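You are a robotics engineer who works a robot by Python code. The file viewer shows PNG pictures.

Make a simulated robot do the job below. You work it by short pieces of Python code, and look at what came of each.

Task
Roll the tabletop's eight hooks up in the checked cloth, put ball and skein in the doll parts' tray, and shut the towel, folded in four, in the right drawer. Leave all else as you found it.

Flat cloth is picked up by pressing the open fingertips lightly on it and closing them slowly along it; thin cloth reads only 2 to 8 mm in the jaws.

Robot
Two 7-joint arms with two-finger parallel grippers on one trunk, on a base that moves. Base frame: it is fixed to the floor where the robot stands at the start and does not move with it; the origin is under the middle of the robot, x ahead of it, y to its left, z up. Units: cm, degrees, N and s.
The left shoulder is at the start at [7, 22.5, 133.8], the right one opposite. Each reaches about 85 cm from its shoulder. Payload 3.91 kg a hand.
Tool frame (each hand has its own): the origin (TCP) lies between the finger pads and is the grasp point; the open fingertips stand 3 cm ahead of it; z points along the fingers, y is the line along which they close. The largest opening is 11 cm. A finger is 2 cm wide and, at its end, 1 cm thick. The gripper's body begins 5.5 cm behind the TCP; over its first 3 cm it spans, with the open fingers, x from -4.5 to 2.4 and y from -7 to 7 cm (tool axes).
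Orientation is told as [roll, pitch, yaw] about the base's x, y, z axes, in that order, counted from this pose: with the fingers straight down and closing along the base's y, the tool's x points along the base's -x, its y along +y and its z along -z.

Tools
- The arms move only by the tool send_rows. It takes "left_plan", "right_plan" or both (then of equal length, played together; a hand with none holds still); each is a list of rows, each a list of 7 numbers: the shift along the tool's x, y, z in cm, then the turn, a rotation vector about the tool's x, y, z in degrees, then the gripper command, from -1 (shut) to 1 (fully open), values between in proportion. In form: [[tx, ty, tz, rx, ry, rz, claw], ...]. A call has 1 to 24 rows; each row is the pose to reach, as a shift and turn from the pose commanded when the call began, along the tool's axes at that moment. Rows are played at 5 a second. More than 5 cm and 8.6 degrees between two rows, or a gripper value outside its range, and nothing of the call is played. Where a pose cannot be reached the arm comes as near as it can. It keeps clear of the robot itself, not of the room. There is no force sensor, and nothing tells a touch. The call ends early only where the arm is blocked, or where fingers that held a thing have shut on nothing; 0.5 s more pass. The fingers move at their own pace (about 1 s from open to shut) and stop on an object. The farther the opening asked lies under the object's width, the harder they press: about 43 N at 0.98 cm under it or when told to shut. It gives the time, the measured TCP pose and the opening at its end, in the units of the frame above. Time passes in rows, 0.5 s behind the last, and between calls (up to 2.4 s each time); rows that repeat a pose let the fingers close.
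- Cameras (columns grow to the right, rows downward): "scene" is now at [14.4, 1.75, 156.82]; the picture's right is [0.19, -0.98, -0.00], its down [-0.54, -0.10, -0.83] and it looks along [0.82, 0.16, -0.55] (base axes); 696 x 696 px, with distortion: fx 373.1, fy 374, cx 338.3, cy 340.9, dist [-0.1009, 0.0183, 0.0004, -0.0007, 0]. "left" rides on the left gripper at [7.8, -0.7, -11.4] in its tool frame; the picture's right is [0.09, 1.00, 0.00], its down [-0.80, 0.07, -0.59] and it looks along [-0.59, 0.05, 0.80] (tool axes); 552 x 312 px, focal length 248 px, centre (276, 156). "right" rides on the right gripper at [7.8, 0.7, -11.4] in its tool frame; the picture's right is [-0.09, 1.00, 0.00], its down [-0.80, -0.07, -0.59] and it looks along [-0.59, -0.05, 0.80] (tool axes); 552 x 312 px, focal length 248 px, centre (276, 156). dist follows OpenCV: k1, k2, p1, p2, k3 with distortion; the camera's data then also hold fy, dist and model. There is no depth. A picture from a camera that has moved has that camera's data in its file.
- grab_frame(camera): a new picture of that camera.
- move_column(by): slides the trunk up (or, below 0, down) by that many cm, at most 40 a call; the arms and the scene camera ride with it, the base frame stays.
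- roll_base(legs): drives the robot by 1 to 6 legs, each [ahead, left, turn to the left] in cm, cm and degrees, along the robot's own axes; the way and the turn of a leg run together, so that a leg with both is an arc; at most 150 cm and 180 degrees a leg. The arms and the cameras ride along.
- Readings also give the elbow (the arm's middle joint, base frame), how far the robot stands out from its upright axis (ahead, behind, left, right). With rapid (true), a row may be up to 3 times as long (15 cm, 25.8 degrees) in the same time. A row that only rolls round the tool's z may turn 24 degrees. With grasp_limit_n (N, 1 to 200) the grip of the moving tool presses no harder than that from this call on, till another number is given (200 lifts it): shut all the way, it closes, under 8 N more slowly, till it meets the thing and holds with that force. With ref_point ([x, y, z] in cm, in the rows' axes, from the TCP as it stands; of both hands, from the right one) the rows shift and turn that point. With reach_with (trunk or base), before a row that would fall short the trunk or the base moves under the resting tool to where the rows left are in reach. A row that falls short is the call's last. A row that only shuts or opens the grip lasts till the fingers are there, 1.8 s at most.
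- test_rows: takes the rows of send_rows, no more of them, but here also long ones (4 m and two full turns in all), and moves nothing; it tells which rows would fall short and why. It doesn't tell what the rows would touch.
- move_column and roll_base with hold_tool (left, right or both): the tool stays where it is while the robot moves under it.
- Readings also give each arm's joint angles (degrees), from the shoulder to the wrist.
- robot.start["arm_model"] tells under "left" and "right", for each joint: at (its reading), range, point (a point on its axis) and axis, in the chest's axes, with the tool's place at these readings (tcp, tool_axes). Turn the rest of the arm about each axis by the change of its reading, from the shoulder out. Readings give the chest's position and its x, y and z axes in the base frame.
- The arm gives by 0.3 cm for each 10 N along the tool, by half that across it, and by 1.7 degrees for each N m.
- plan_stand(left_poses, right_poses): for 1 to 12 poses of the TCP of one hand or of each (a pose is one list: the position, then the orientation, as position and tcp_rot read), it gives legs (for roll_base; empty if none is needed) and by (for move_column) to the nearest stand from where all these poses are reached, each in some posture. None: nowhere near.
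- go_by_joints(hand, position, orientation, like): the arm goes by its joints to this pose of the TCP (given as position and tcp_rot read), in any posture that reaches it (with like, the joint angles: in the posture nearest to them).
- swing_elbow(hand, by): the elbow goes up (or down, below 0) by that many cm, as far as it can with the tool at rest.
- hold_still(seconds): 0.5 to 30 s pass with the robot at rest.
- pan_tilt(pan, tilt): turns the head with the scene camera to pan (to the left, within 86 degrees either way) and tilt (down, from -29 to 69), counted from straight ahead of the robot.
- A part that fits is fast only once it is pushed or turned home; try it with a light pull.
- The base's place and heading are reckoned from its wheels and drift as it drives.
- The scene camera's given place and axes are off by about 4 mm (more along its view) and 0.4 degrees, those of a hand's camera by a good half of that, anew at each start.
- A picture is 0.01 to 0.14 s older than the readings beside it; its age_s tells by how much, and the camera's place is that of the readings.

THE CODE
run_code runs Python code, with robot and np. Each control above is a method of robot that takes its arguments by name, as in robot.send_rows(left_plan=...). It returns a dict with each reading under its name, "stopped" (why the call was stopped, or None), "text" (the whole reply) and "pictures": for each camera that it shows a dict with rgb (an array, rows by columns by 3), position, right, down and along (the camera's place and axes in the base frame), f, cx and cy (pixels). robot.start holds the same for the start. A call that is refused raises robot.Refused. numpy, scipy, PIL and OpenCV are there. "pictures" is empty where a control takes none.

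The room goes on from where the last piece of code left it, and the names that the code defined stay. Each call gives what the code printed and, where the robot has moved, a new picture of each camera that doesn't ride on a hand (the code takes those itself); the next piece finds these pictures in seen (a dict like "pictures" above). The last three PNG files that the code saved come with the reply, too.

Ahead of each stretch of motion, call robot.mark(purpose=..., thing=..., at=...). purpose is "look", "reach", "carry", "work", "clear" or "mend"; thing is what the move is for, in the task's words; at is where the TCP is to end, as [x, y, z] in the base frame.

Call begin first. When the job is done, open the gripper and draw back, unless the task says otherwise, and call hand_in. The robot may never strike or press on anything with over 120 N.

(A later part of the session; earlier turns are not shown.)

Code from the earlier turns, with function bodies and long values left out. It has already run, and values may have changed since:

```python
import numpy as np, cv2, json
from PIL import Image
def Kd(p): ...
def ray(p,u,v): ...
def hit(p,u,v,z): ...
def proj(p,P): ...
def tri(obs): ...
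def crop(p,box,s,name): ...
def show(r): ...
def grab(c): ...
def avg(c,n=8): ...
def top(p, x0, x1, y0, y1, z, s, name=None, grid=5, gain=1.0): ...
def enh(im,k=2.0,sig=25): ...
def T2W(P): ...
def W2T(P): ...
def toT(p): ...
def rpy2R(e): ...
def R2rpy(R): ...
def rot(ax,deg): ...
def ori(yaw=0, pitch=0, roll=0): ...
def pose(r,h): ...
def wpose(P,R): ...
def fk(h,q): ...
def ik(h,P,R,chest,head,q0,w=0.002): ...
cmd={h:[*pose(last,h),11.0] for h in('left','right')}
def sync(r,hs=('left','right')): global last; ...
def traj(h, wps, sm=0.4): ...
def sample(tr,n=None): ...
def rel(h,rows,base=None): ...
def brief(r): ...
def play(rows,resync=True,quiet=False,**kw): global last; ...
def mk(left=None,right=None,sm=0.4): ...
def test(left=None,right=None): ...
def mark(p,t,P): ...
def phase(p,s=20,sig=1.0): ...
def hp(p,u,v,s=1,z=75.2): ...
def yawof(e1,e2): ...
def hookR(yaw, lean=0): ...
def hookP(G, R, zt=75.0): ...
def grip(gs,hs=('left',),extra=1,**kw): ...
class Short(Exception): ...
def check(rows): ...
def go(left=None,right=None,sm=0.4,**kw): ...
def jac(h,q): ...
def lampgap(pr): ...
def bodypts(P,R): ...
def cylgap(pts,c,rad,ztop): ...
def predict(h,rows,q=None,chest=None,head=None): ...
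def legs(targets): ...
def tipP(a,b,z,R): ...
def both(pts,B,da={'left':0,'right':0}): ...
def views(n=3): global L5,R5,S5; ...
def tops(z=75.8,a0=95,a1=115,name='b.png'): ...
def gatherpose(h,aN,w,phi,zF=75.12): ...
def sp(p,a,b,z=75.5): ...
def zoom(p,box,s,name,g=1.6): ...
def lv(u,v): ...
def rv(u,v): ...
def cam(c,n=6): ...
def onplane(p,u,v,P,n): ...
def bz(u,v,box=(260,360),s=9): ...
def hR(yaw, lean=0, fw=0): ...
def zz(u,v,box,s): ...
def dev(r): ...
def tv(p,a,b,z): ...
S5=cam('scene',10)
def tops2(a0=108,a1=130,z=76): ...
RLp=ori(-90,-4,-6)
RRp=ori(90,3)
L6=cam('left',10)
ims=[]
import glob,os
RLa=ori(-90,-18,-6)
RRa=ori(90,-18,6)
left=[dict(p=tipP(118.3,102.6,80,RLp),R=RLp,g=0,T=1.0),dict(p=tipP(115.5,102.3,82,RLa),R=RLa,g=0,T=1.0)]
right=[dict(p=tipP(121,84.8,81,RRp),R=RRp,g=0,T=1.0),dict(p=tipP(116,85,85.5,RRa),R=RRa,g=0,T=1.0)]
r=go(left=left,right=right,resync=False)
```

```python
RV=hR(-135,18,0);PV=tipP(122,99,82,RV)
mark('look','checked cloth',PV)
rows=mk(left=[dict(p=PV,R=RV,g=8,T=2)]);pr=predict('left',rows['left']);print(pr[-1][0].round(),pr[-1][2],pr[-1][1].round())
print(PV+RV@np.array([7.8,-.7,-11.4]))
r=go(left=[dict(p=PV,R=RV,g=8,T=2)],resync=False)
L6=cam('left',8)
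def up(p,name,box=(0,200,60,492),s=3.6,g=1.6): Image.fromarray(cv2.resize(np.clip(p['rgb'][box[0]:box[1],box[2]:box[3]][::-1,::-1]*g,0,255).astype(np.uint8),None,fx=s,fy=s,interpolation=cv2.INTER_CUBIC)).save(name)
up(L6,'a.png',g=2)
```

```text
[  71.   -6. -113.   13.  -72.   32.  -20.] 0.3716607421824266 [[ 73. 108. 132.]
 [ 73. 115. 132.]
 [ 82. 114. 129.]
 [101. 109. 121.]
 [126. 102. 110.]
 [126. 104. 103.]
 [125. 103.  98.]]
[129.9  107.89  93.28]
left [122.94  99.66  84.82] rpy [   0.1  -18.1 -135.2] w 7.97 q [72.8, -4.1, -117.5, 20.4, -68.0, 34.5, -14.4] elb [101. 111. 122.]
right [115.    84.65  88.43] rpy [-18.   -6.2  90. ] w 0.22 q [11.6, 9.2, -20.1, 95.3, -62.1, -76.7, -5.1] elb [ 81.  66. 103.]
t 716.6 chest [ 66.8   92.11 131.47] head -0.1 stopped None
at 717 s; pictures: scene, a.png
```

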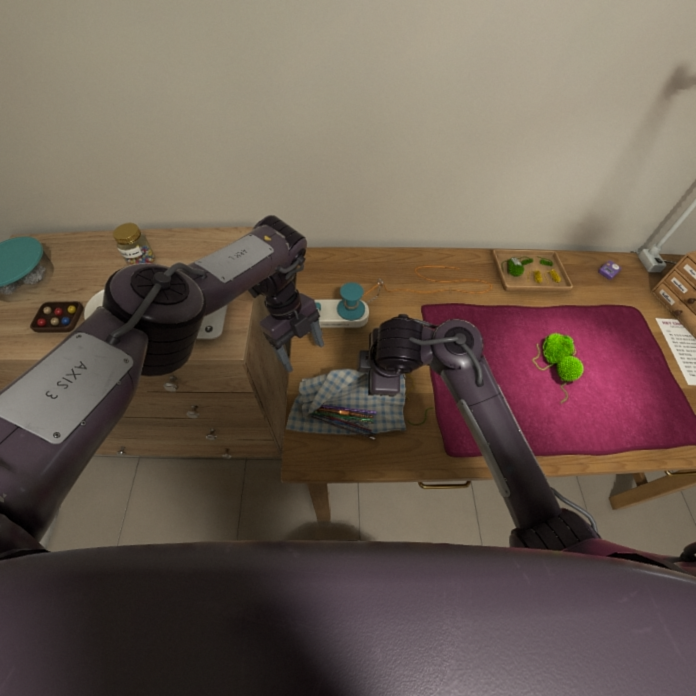

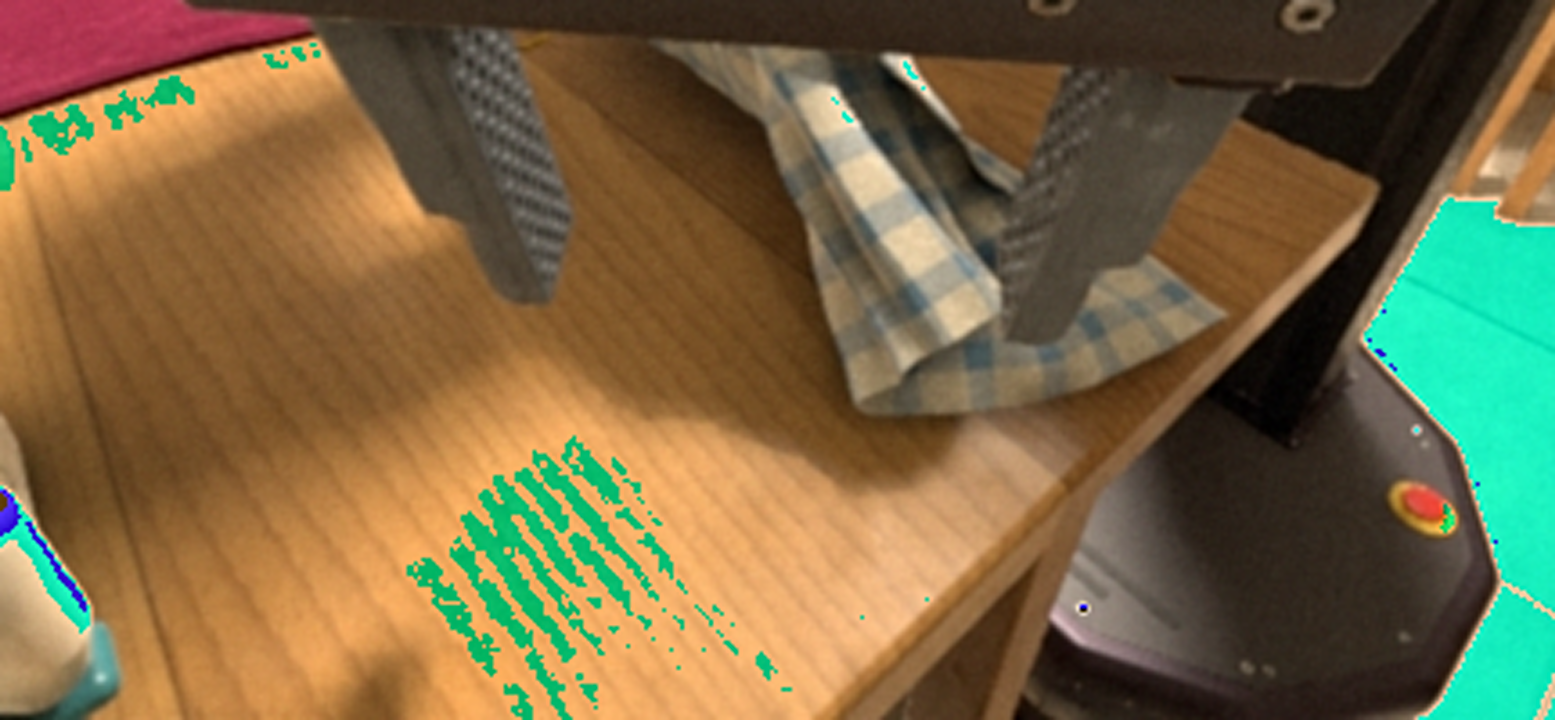

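```python
RV=hR(-122,36,0);PV=tipP(120.5,98,85.5,RV)
rows=mk(left=[dict(p=PV,R=RV,g=9,T=1.2)]);pr=predict('left',rows['left']);print(pr[-1][0].round(),pr[-1][2])
print(PV+RV@np.array([7.8,-.7,-11.4]))
r=go(left=[dict(p=PV,R=RV,g=9,T=1.2)],resync=False)
L6=cam('left',8)
up(L6,'a.png',box=(0,200,110,442),s=4.6,g=1.9)
S5=cam('scene');zoom(S5,(270,330,430,450),7,'b.png',1.5)
```

```text
[  72.    1. -114.   18.  -71.   51.  -10.] 1.7245291927705636e-06
[127.74 110.9   92.57]
left [121.39  99.53  88.  ] rpy [  -0.2  -36.  -122. ] w 8.87 q [73.7, 5.6, -109.6, 27.5, -69.6, 46.0, -7.1] elb [102. 116. 122.]
right [115.    84.65  88.44] rpy [-18.   -6.2  90. ] w 0.22 q [11.6, 9.0, -19.9, 95.4, -62.3, -76.9, -5.1] elb [ 81.  66. 103.]
t 719.6 chest [ 66.79  92.11 131.38] head -0.2 stopped None
at 720 s; pictures: scene, a.png, b.png
```

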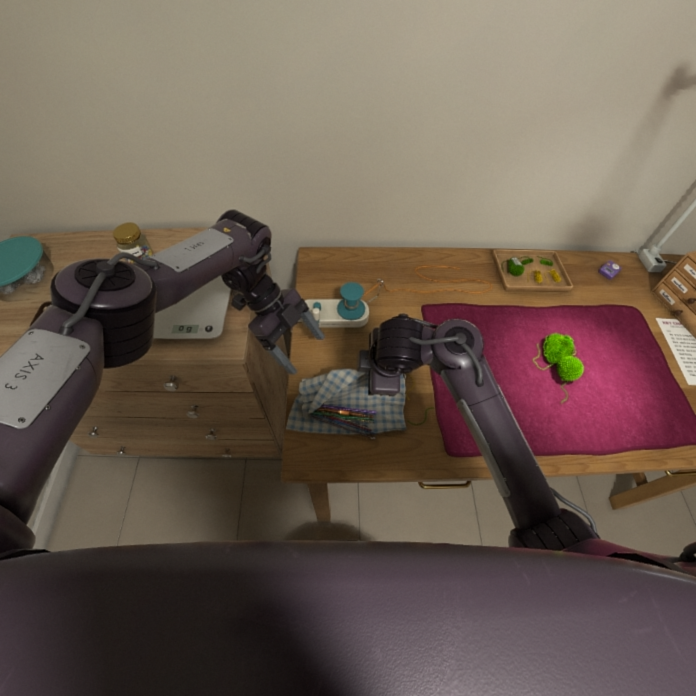

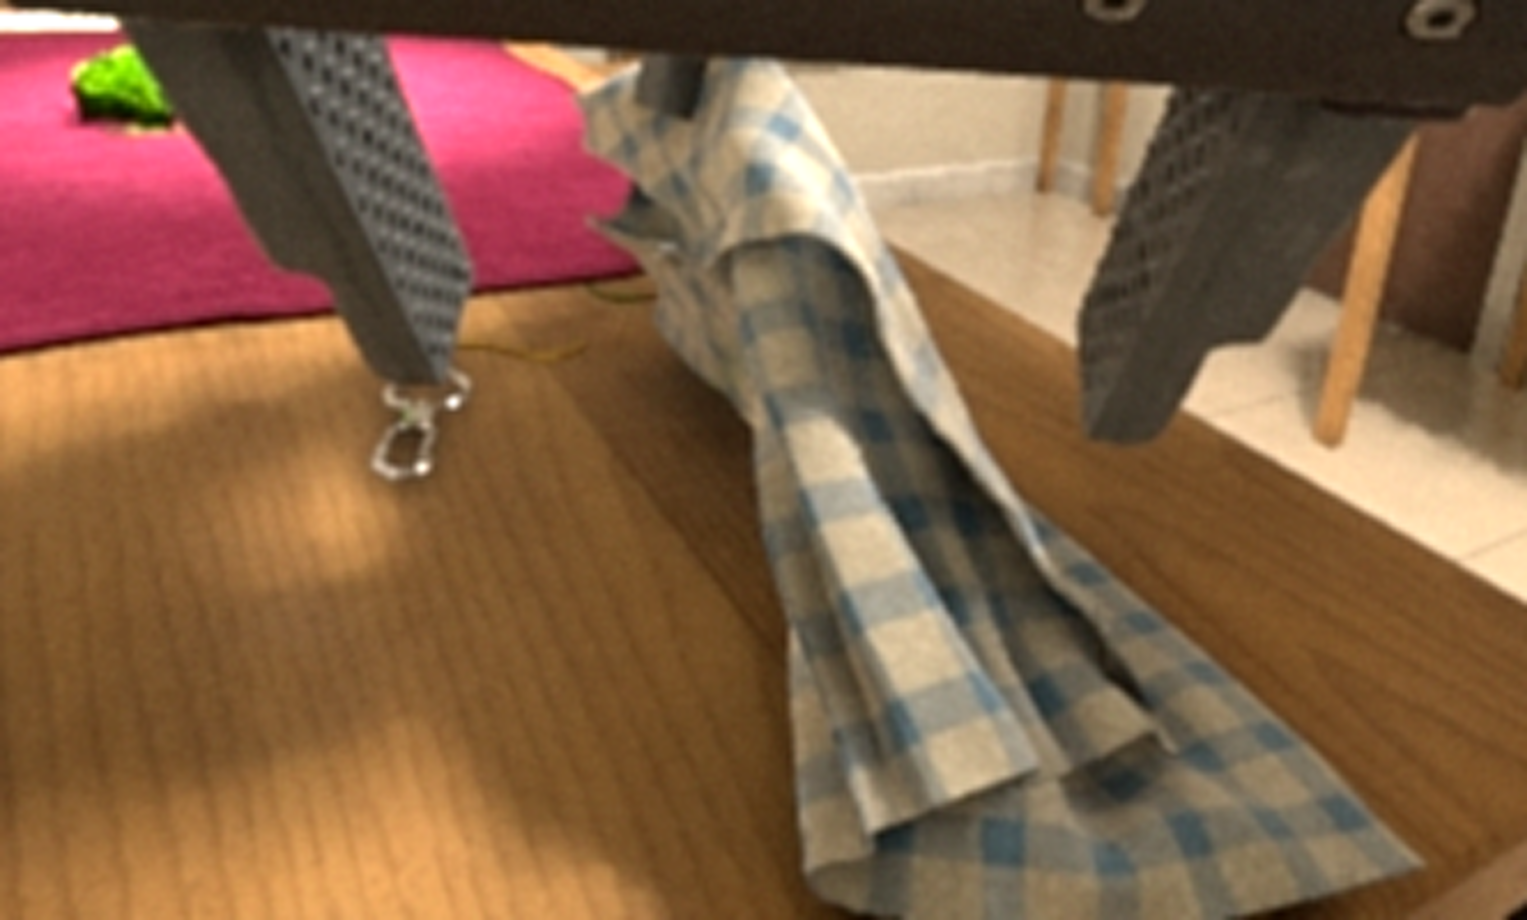

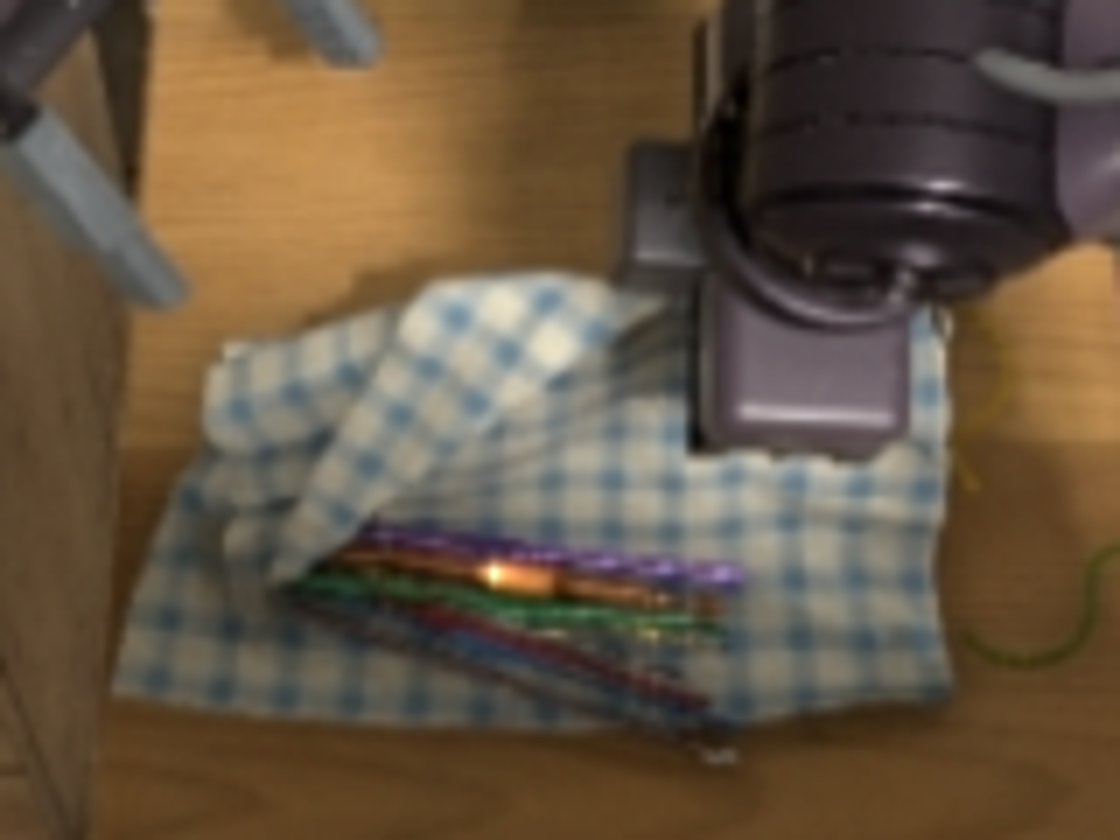

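```python
L6=cam('left',16);R6=cam('right',10)
up(L6,'a.png',box=(105,195,265,330),s=12,g=1.7)
up(R6,'b.png',box=(0,200,180,440),s=5,g=1.4)
```

```text
at 720 s; pictures: a.png, b.png
```

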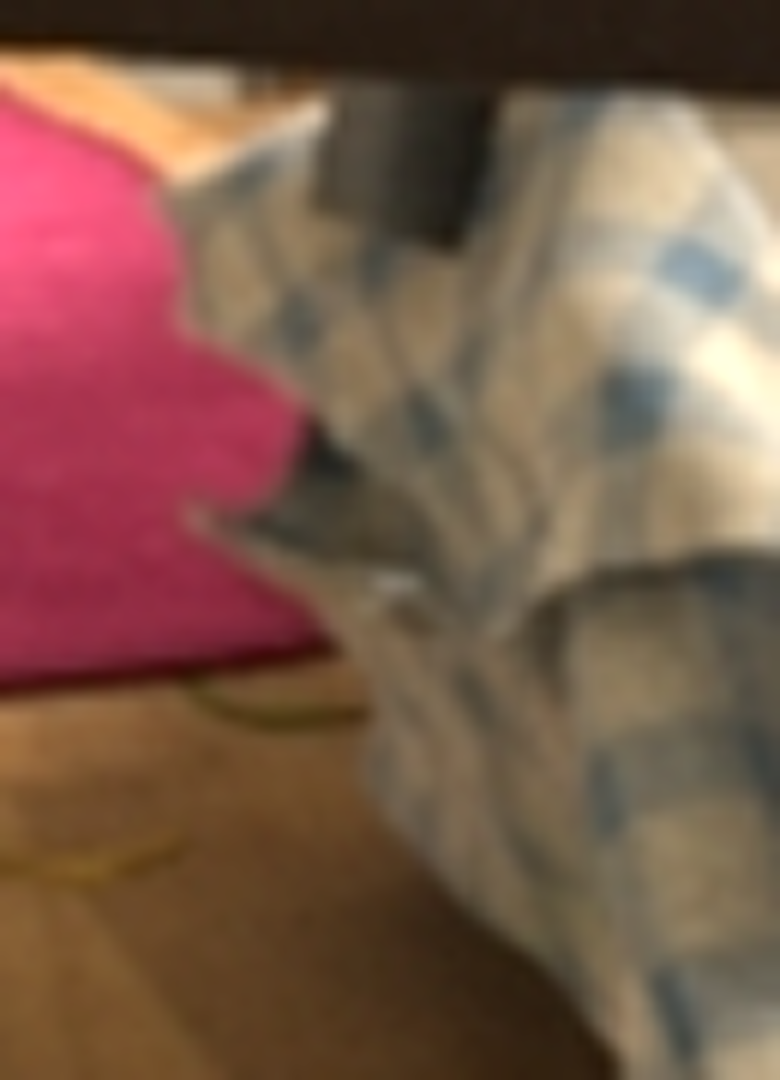

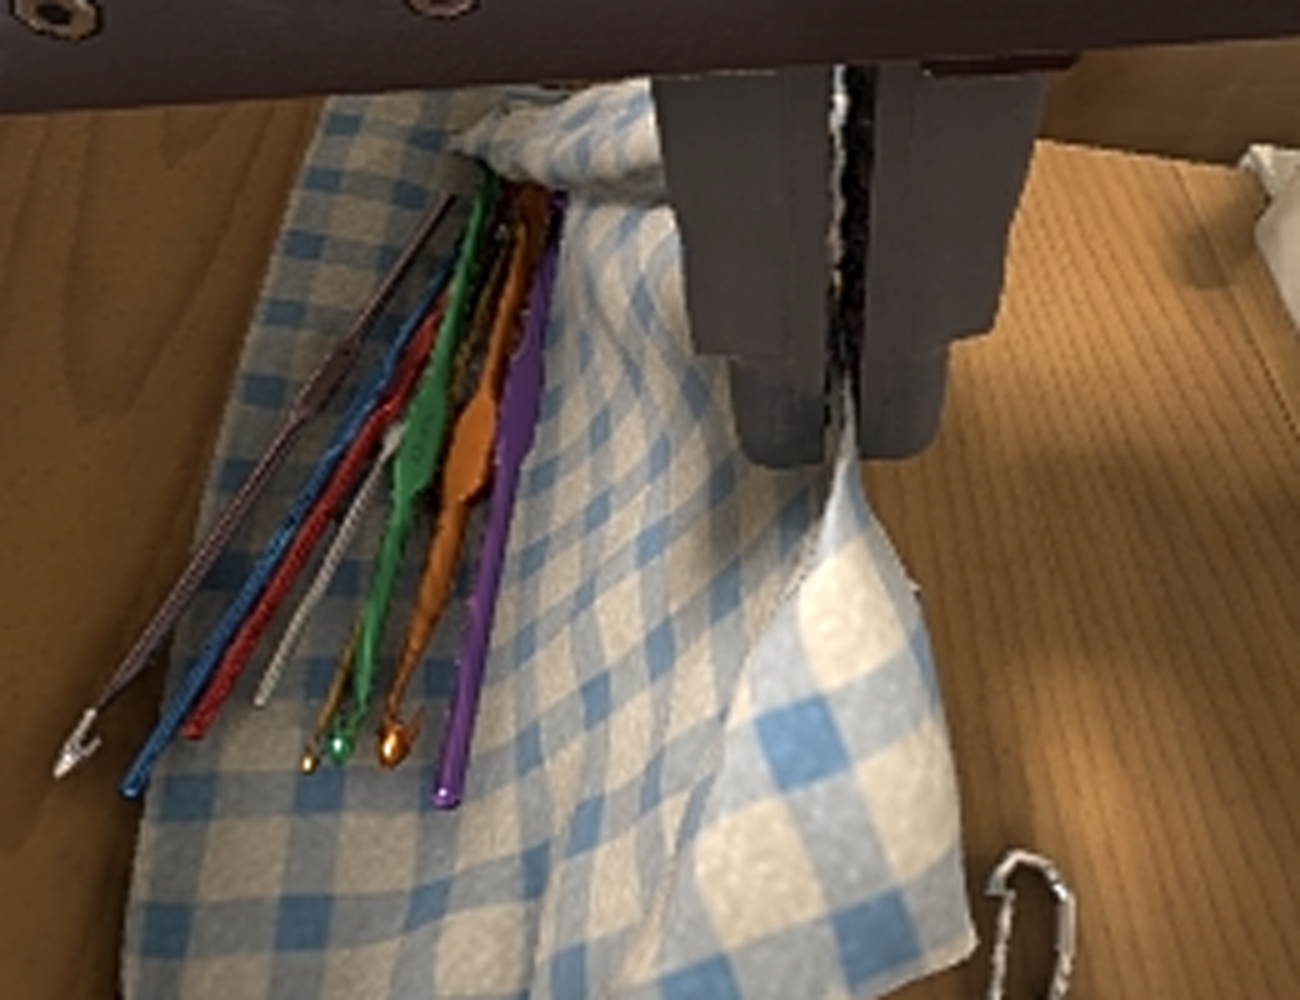

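```python
def Lp(x,y): return (330-x/12-.5,195-y/12-.5)
def Rp(x,y): return (440-x/5-.5,200-y/5-.5)
print('tip',tri([(L6,*Lp(190,515)),(R6,*Rp(918,590))]))
print('corner',tri([(L6,*Lp(165,200)),(R6,*Rp(975,945))]))
for a in(115,116,117,118): print(a,'snag',onplane(L6,*Lp(490,620),np.array([a,0,0]),np.array([1,0,0])),'tip',onplane(L6,*Lp(190,515),np.array([a+2,0,0]),np.array([1,0,0])))
# left corner
print('left corner',tri([(L6,442-1175/4.6-.5,200-750/4.6-.5),(R6,*Rp(450,148))]),tri([(S5,270+272/7-.5,330+583/7-.5),(R6,*Rp(450,148))]))
print('hem hump',tri([(L6,442-800/4.6-.5,200-235/4.6-.5),(S5,270+435/7-.5,330+285/7-.5)]))
```

```text
tip (array([117.95,  83.75,  82.71]), [0.06726458336592475, 0.06726458336597226])
corner (array([116.65,  78.79,  84.86]), [0.23001453049613405, 0.2300145304961155])
115 snag [115.    84.89  81.59] tip [117.    81.33  81.81]
116 snag [116.    86.94  82.45] tip [118.    84.09  82.81]
117 snag [117.    88.99  83.32] tip [119.    86.85  83.82]
118 snag [118.    91.03  84.18] tip [120.    89.61  84.82]
left corner (array([110.94,  98.93,  75.57]), [0.0741969006136149, 0.0741969006136366]) (array([111.09,  97.85,  76.66]), [0.1293292299362814, 0.1293292299362842])
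hem hump (array([116.81,  92.83,  85.22]), [0.020696044777648196, 0.020696044777662712])
at 720 s; pictures: none, as the robot has not moved
```

```python
def dens(pts,n=40):
    pts=np.array(pts,float);s=np.r_[0,np.cumsum(np.linalg.norm(np.diff(pts,axis=0),axis=1))];t=np.linspace(0,s[-1],n)
    return np.c_[np.interp(t,s,pts[:,0]),np.interp(t,s,pts[:,1])]
A=dens([(790,235),(850,260),(885,340),(930,420),(1000,505),(1060,590),(1110,640),(1175,750)],120)
for x,y in [(435,285),(405,320),(385,360),(350,420),(310,490),(272,583)]:
    res=[tri([(S5,270+x/7-.5,330+y/7-.5),(L6,442-u/4.6-.5,200-v/4.6-.5)]) for u,v in A]
    k=np.argmin([q[1][0] for q in res]);print(res[k][0],round(res[k][1][0],2),A[k].round())
RH=ori(-90,5,-38);PH=tipP(115,93,82.5,RH)
rows=mk(left=[dict(p=PH-5*RH[:,2],R=RH,g=4,T=1.4)]);pr=predict('left',rows['left']);print(pr[-1][0].round(),pr[-1][2])
```

```text
[116.87  92.82  85.17] 0.01 [795. 237.]
[115.99  93.69  84.65] 0.01 [855. 271.]
[115.45  94.3   83.21] 0.01 [889. 347.]
[114.45  95.39  81.31] 0.01 [954. 449.]
[113.11  96.67  79.26] 0.02 [1038.  558.]
[111.22  97.91  76.65] 0.02 [1133.  679.]
[ 56.  34. -76.  75. -60.  10.  30.] 9.809525964827598e-10
at 720 s; pictures: none, as the robot has not moved
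```

```python
RH=ori(-90,10,-42);PH=tipP(114.6,93.5,81.8,RH)
mark('mend','checked cloth',PH)
r=go(left=[dict(p=PH-4.5*RH[:,2],R=RH,g=3,T=1.5),dict(p=PH,R=RH,g=3,T=1.0)],resync=False)
L6=cam('left',8)
up(L6,'a.png',box=(0,200,110,442),s=4.6,g=1.9)
S5=cam('scene');zoom(S5,(270,330,430,450),7,'b.png',1.5)
```

```text
left [115.11  95.47  84.  ] rpy [-10.1 -42.1 -90.1] w 3.01 q [55.2, 25.5, -81.3, 60.9, -57.6, 18.9, 23.8] elb [ 96. 126. 116.]
right [115.01  84.66  88.44] rpy [-18.   -6.2  90. ] w 0.22 q [11.7, 9.2, -20.1, 95.2, -62.1, -76.7, -5.2] elb [ 81.  66. 103.]
t 723.6 chest [ 66.75  92.15 131.46] head -0.2 stopped None
at 724 s; pictures: scene, a.png, b.png
```

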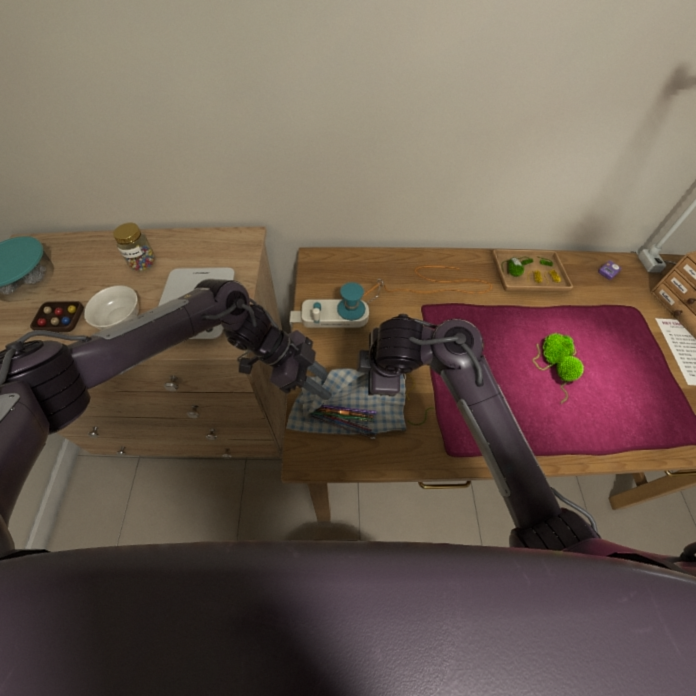

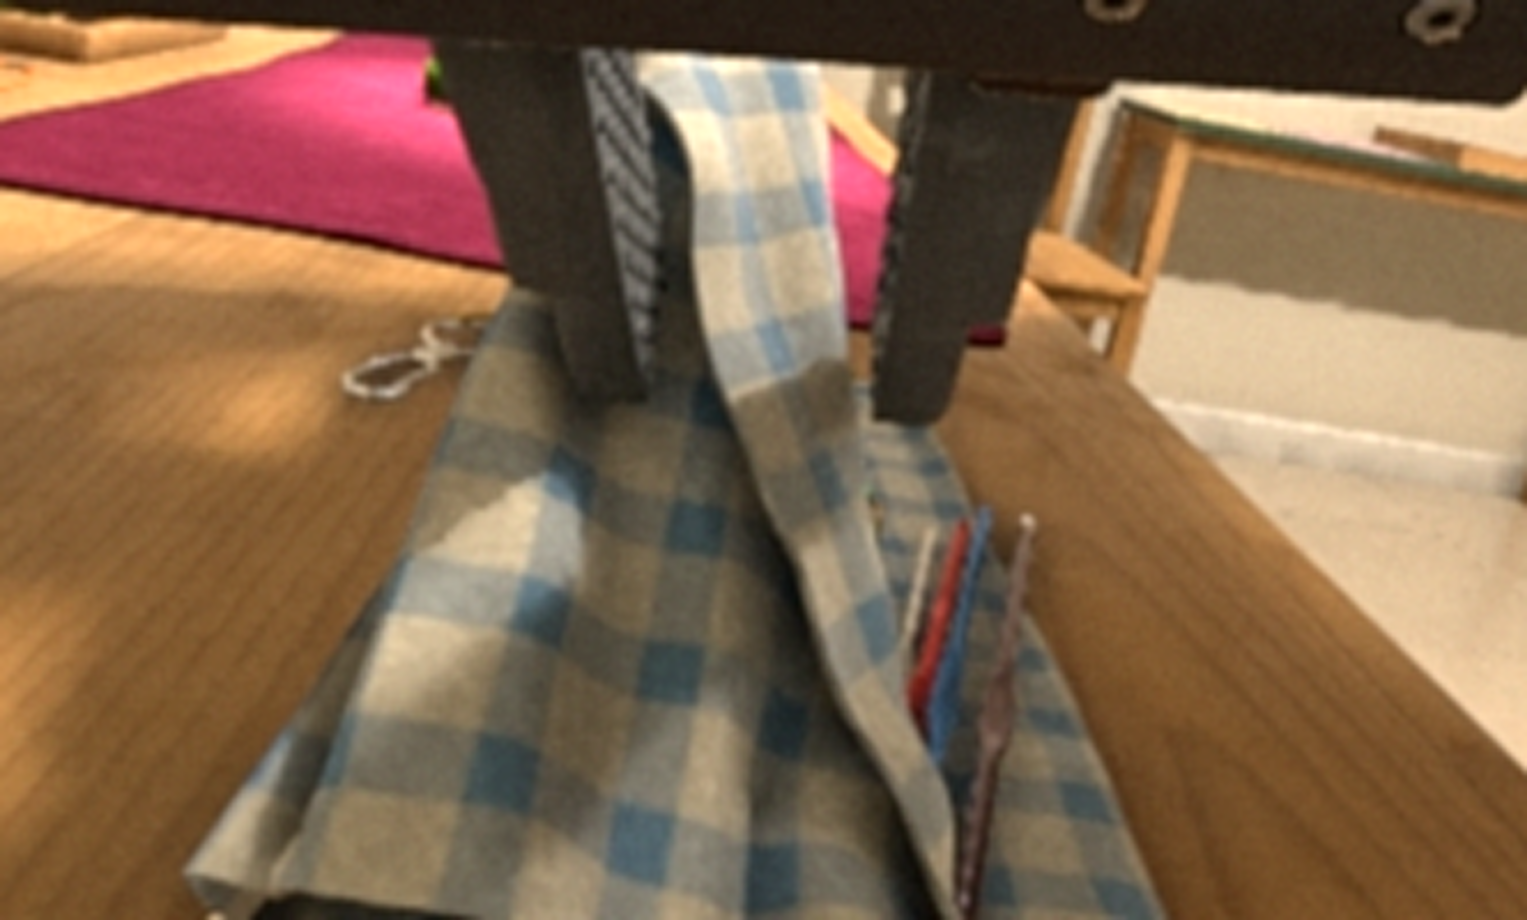

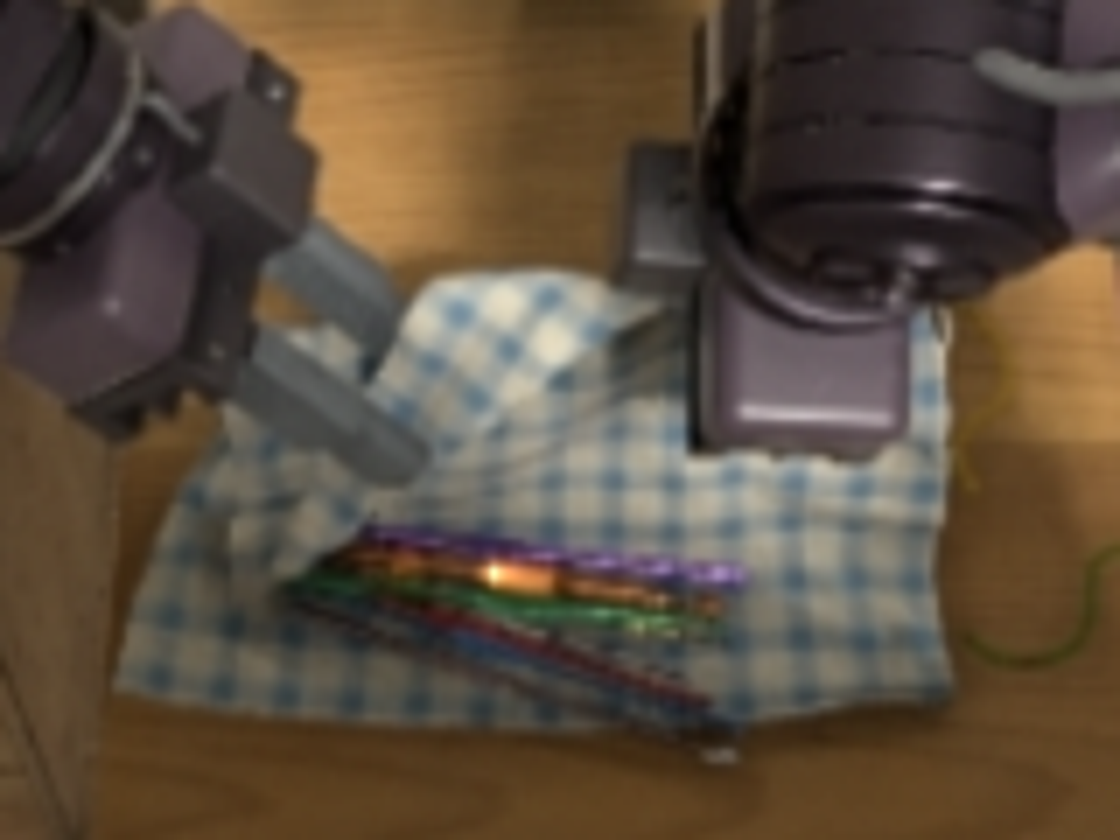

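```python
r=go(left=[dict(p=PH-.3*RH[:,2]+[-.2,0,.1],R=RH,g=0,T=1.0),dict(p=PH-.3*RH[:,2]+[-.2,0,.1],R=RH,g=0,T=.6)],resync=False,quiet=True);print(r['left_width'])
RH2=ori(-90,0,-35)
r=go(left=[dict(p=tipP(118,94.6,85.5,RH2),R=RH2,g=0,T=1.0),dict(p=tipP(120.5,95.3,87,RH2),R=RH2,g=0,T=.8)],resync=False);print(dev(r))
L6=cam('left',8);R6=cam('right',8)
up(L6,'a.png',box=(0,200,110,442),s=4.6,g=1.9);up(R6,'c.png',box=(0,200,110,442),s=4.6,g=1.4)
S5=cam('scene');zoom(S5,(270,320,430,450),7,'b.png',1.5)
```

```text
0.19
left [120.42  96.9   89.42] rpy [  0.1 -35.1 -90.3] w 0.19 q [60.1, 29.3, -77.6, 69.0, -58.1, 6.9, 31.2] elb [ 97. 128. 118.]
right [115.05  84.77  88.55] rpy [-18.2  -6.2  90.1] w 0.22 q [11.8, 9.3, -20.3, 95.4, -61.9, -76.6, -5.1] elb [ 81.  66. 103.]
t 730.2 chest [ 66.74  92.17 131.46] head -0.2 stopped None
[array([-0.08, -0.12, -0.04]), array([-0.02,  0.07,  0.21])]
at 730 s; pictures: scene, a.png, c.png, b.png
```

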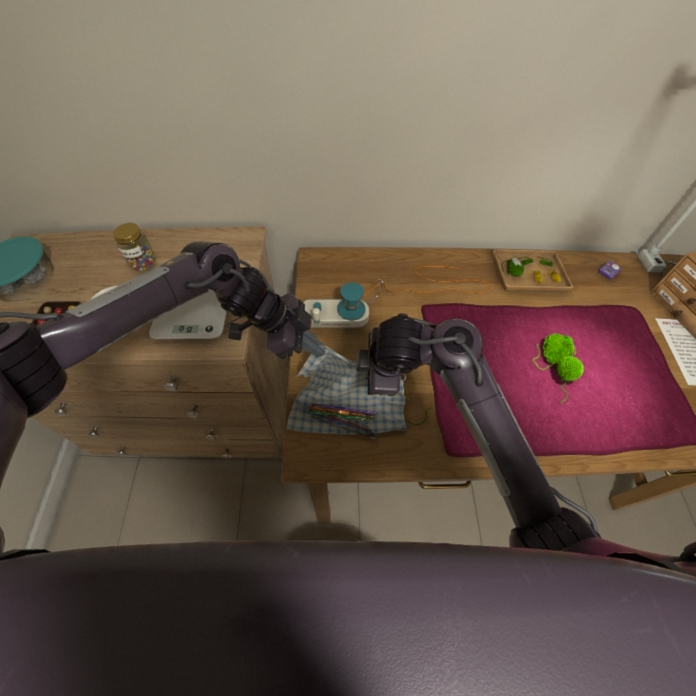

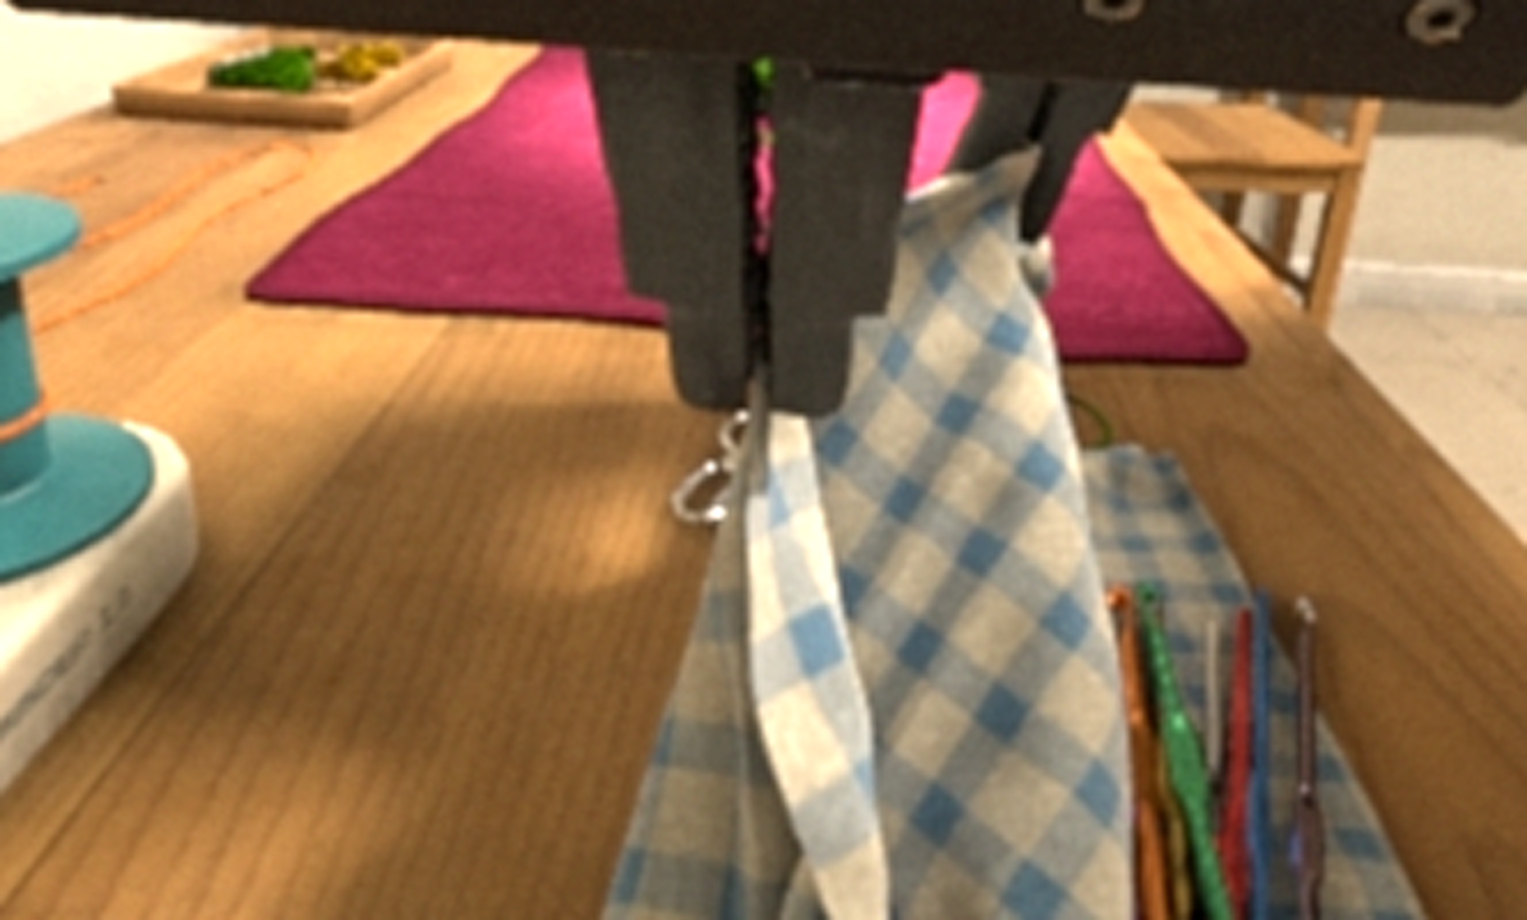

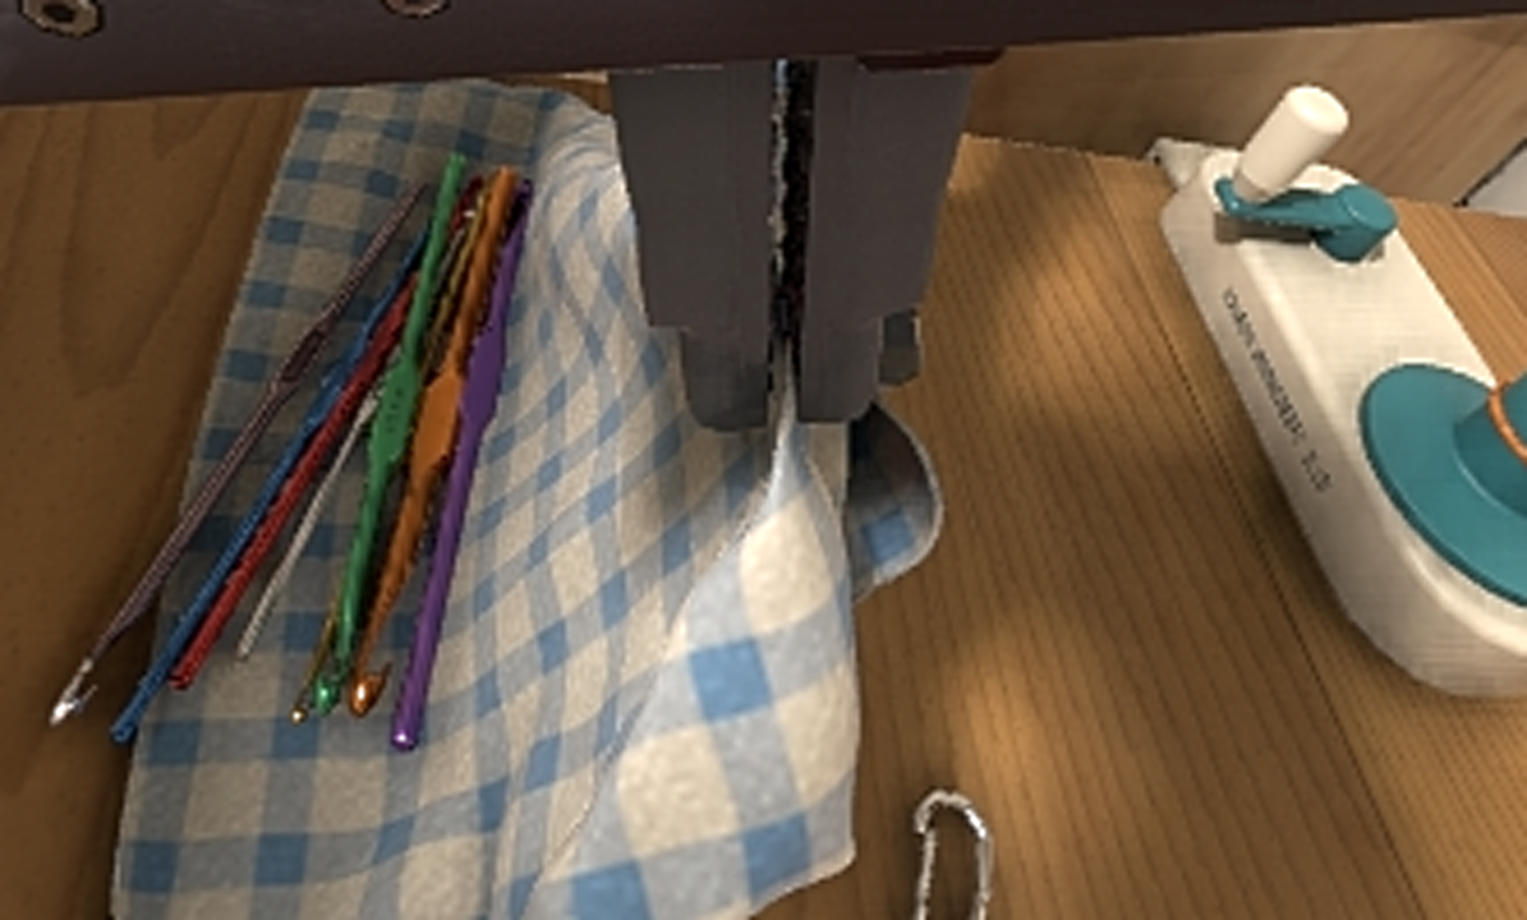

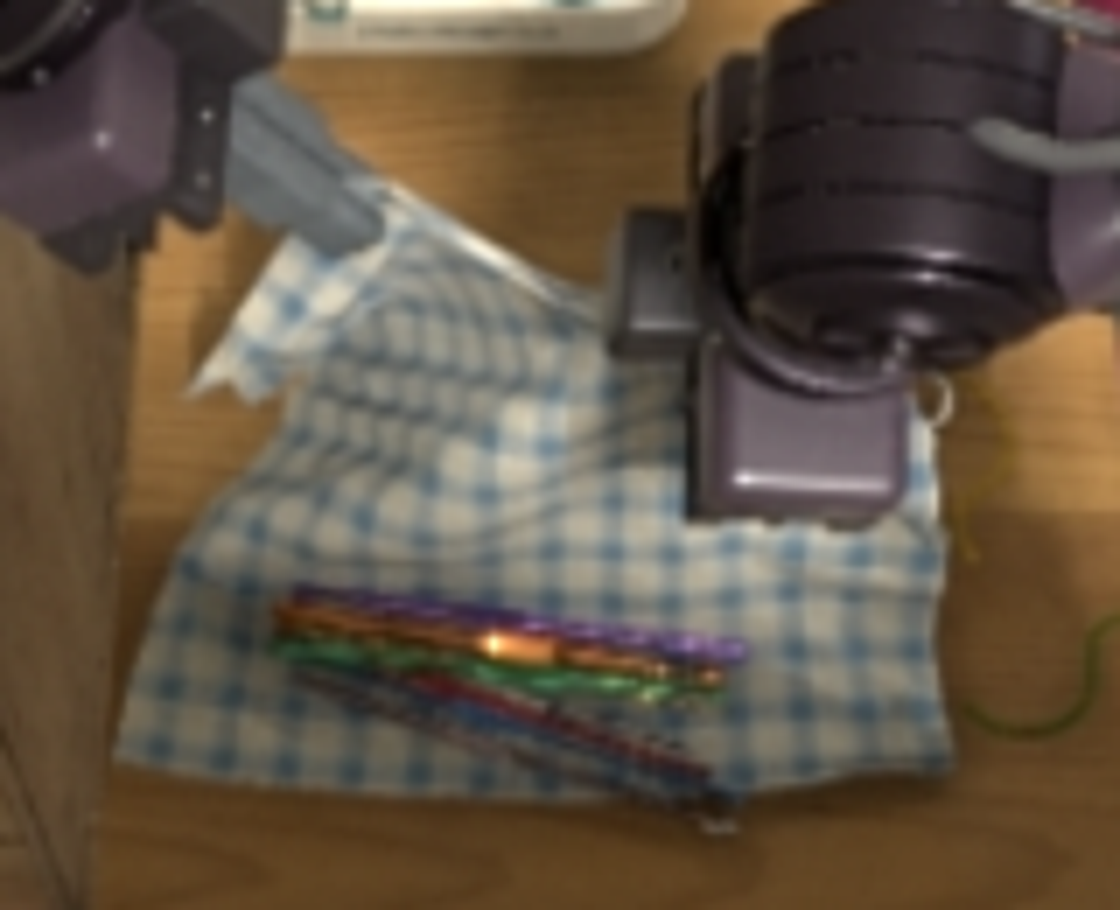

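```python
RV=hR(105,25,0);PV=tipP(121.5,77,84,RV)
Pr=cmd['right'][0].copy();Rr=cmd['right'][1]
right=[dict(p=Pr,R=Rr,g=4,T=.7),dict(p=Pr+[0.5,-2,2.5],R=Rr,g=6,T=.6),dict(p=PV,R=RV,g=8,T=1.5)]
rows=mk(right=right);pr=predict('right',rows['right']);print(pr[-1][0].round(),pr[-1][2],lampgap(pr))
r=go(right=right,resync=False)
R6=cam('right',8);L6=cam('left',8)
up(R6,'a.png',box=(0,200,110,442),s=4.6,g=1.4)
S5=cam('scene');zoom(S5,(270,320,430,450),7,'b.png',1.5)
```

```text
[ 40.  -6.  37.  43. -78. -97. -50.] 2.2882920659342952e-06 32.94429788639039
Traceback (most recent call last):
  File "code163", line 5, in <module>
    r=go(right=right,resync=False)
  File "code32", line 8, in go
    rows=mk(left,right,sm);check(rows);return play(rows,**kw)
                           ~~~~~^^^^^^
  File "code32", line 6, in check
    if 'every row' not in r['text']: raise Short(r['text'])
                                     ^^^^^^^^^^^^^^^^^^^^^^
Short: right hand would fall short: row 10, 11, 12, 13, 14, 15, 16 (row 10: the arm would meet the robot's body; short by 0.9 cm and 3.0 degrees; another posture of the arm reaches the last pose; with reach_with the robot looks for a place from which the rows are in reach)
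at 730 s; pictures: scene
```

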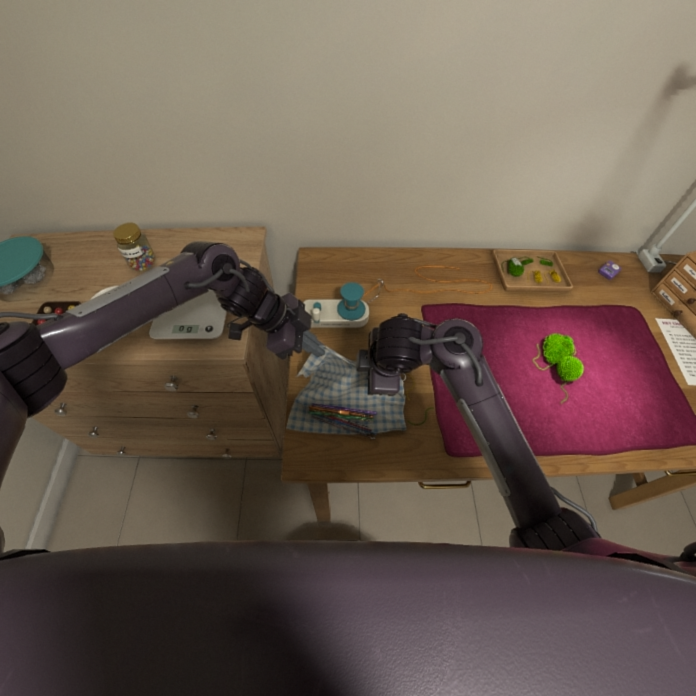

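```python
RV=hR(102,25,10);PV=tipP(122.5,77,84,RV)
right=[dict(p=Pr,R=Rr,g=4,T=.7),dict(p=Pr+[2.5,-2,2.5],R=Rr,g=6,T=.6),dict(p=PV,R=RV,g=8,T=1.5)]
try: r=go(right=right,resync=False)
except Short as e:
    print(e);r=robot.swing_elbow(hand='right',by=6);last=r;brief(r);r=go(right=right,resync=False)
R6=cam('right',8);L6=cam('left',8)
up(R6,'a.png',box=(0,200,110,442),s=4.6,g=1.4)
S5=cam('scene');zoom(S5,(270,320,430,450),7,'b.png',1.5)
```

```text
left [120.47  97.03  89.49] rpy [  0.1 -35.1 -90.2] w 0.19 q [60.1, 29.6, -77.5, 69.4, -58.1, 6.8, 31.3] elb [ 97. 128. 118.]
right [122.32  75.6   86.73] rpy [-11.  -24.6 106.6] w 8.03 q [31.5, -9.8, 37.4, 59.6, -75.8, -90.3, -56.0] elb [ 90.  73. 107.]
t 734.8 chest [ 66.8   92.15 131.45] head -0.2 stopped None
at 735 s; pictures: scene, a.png, b.png
```

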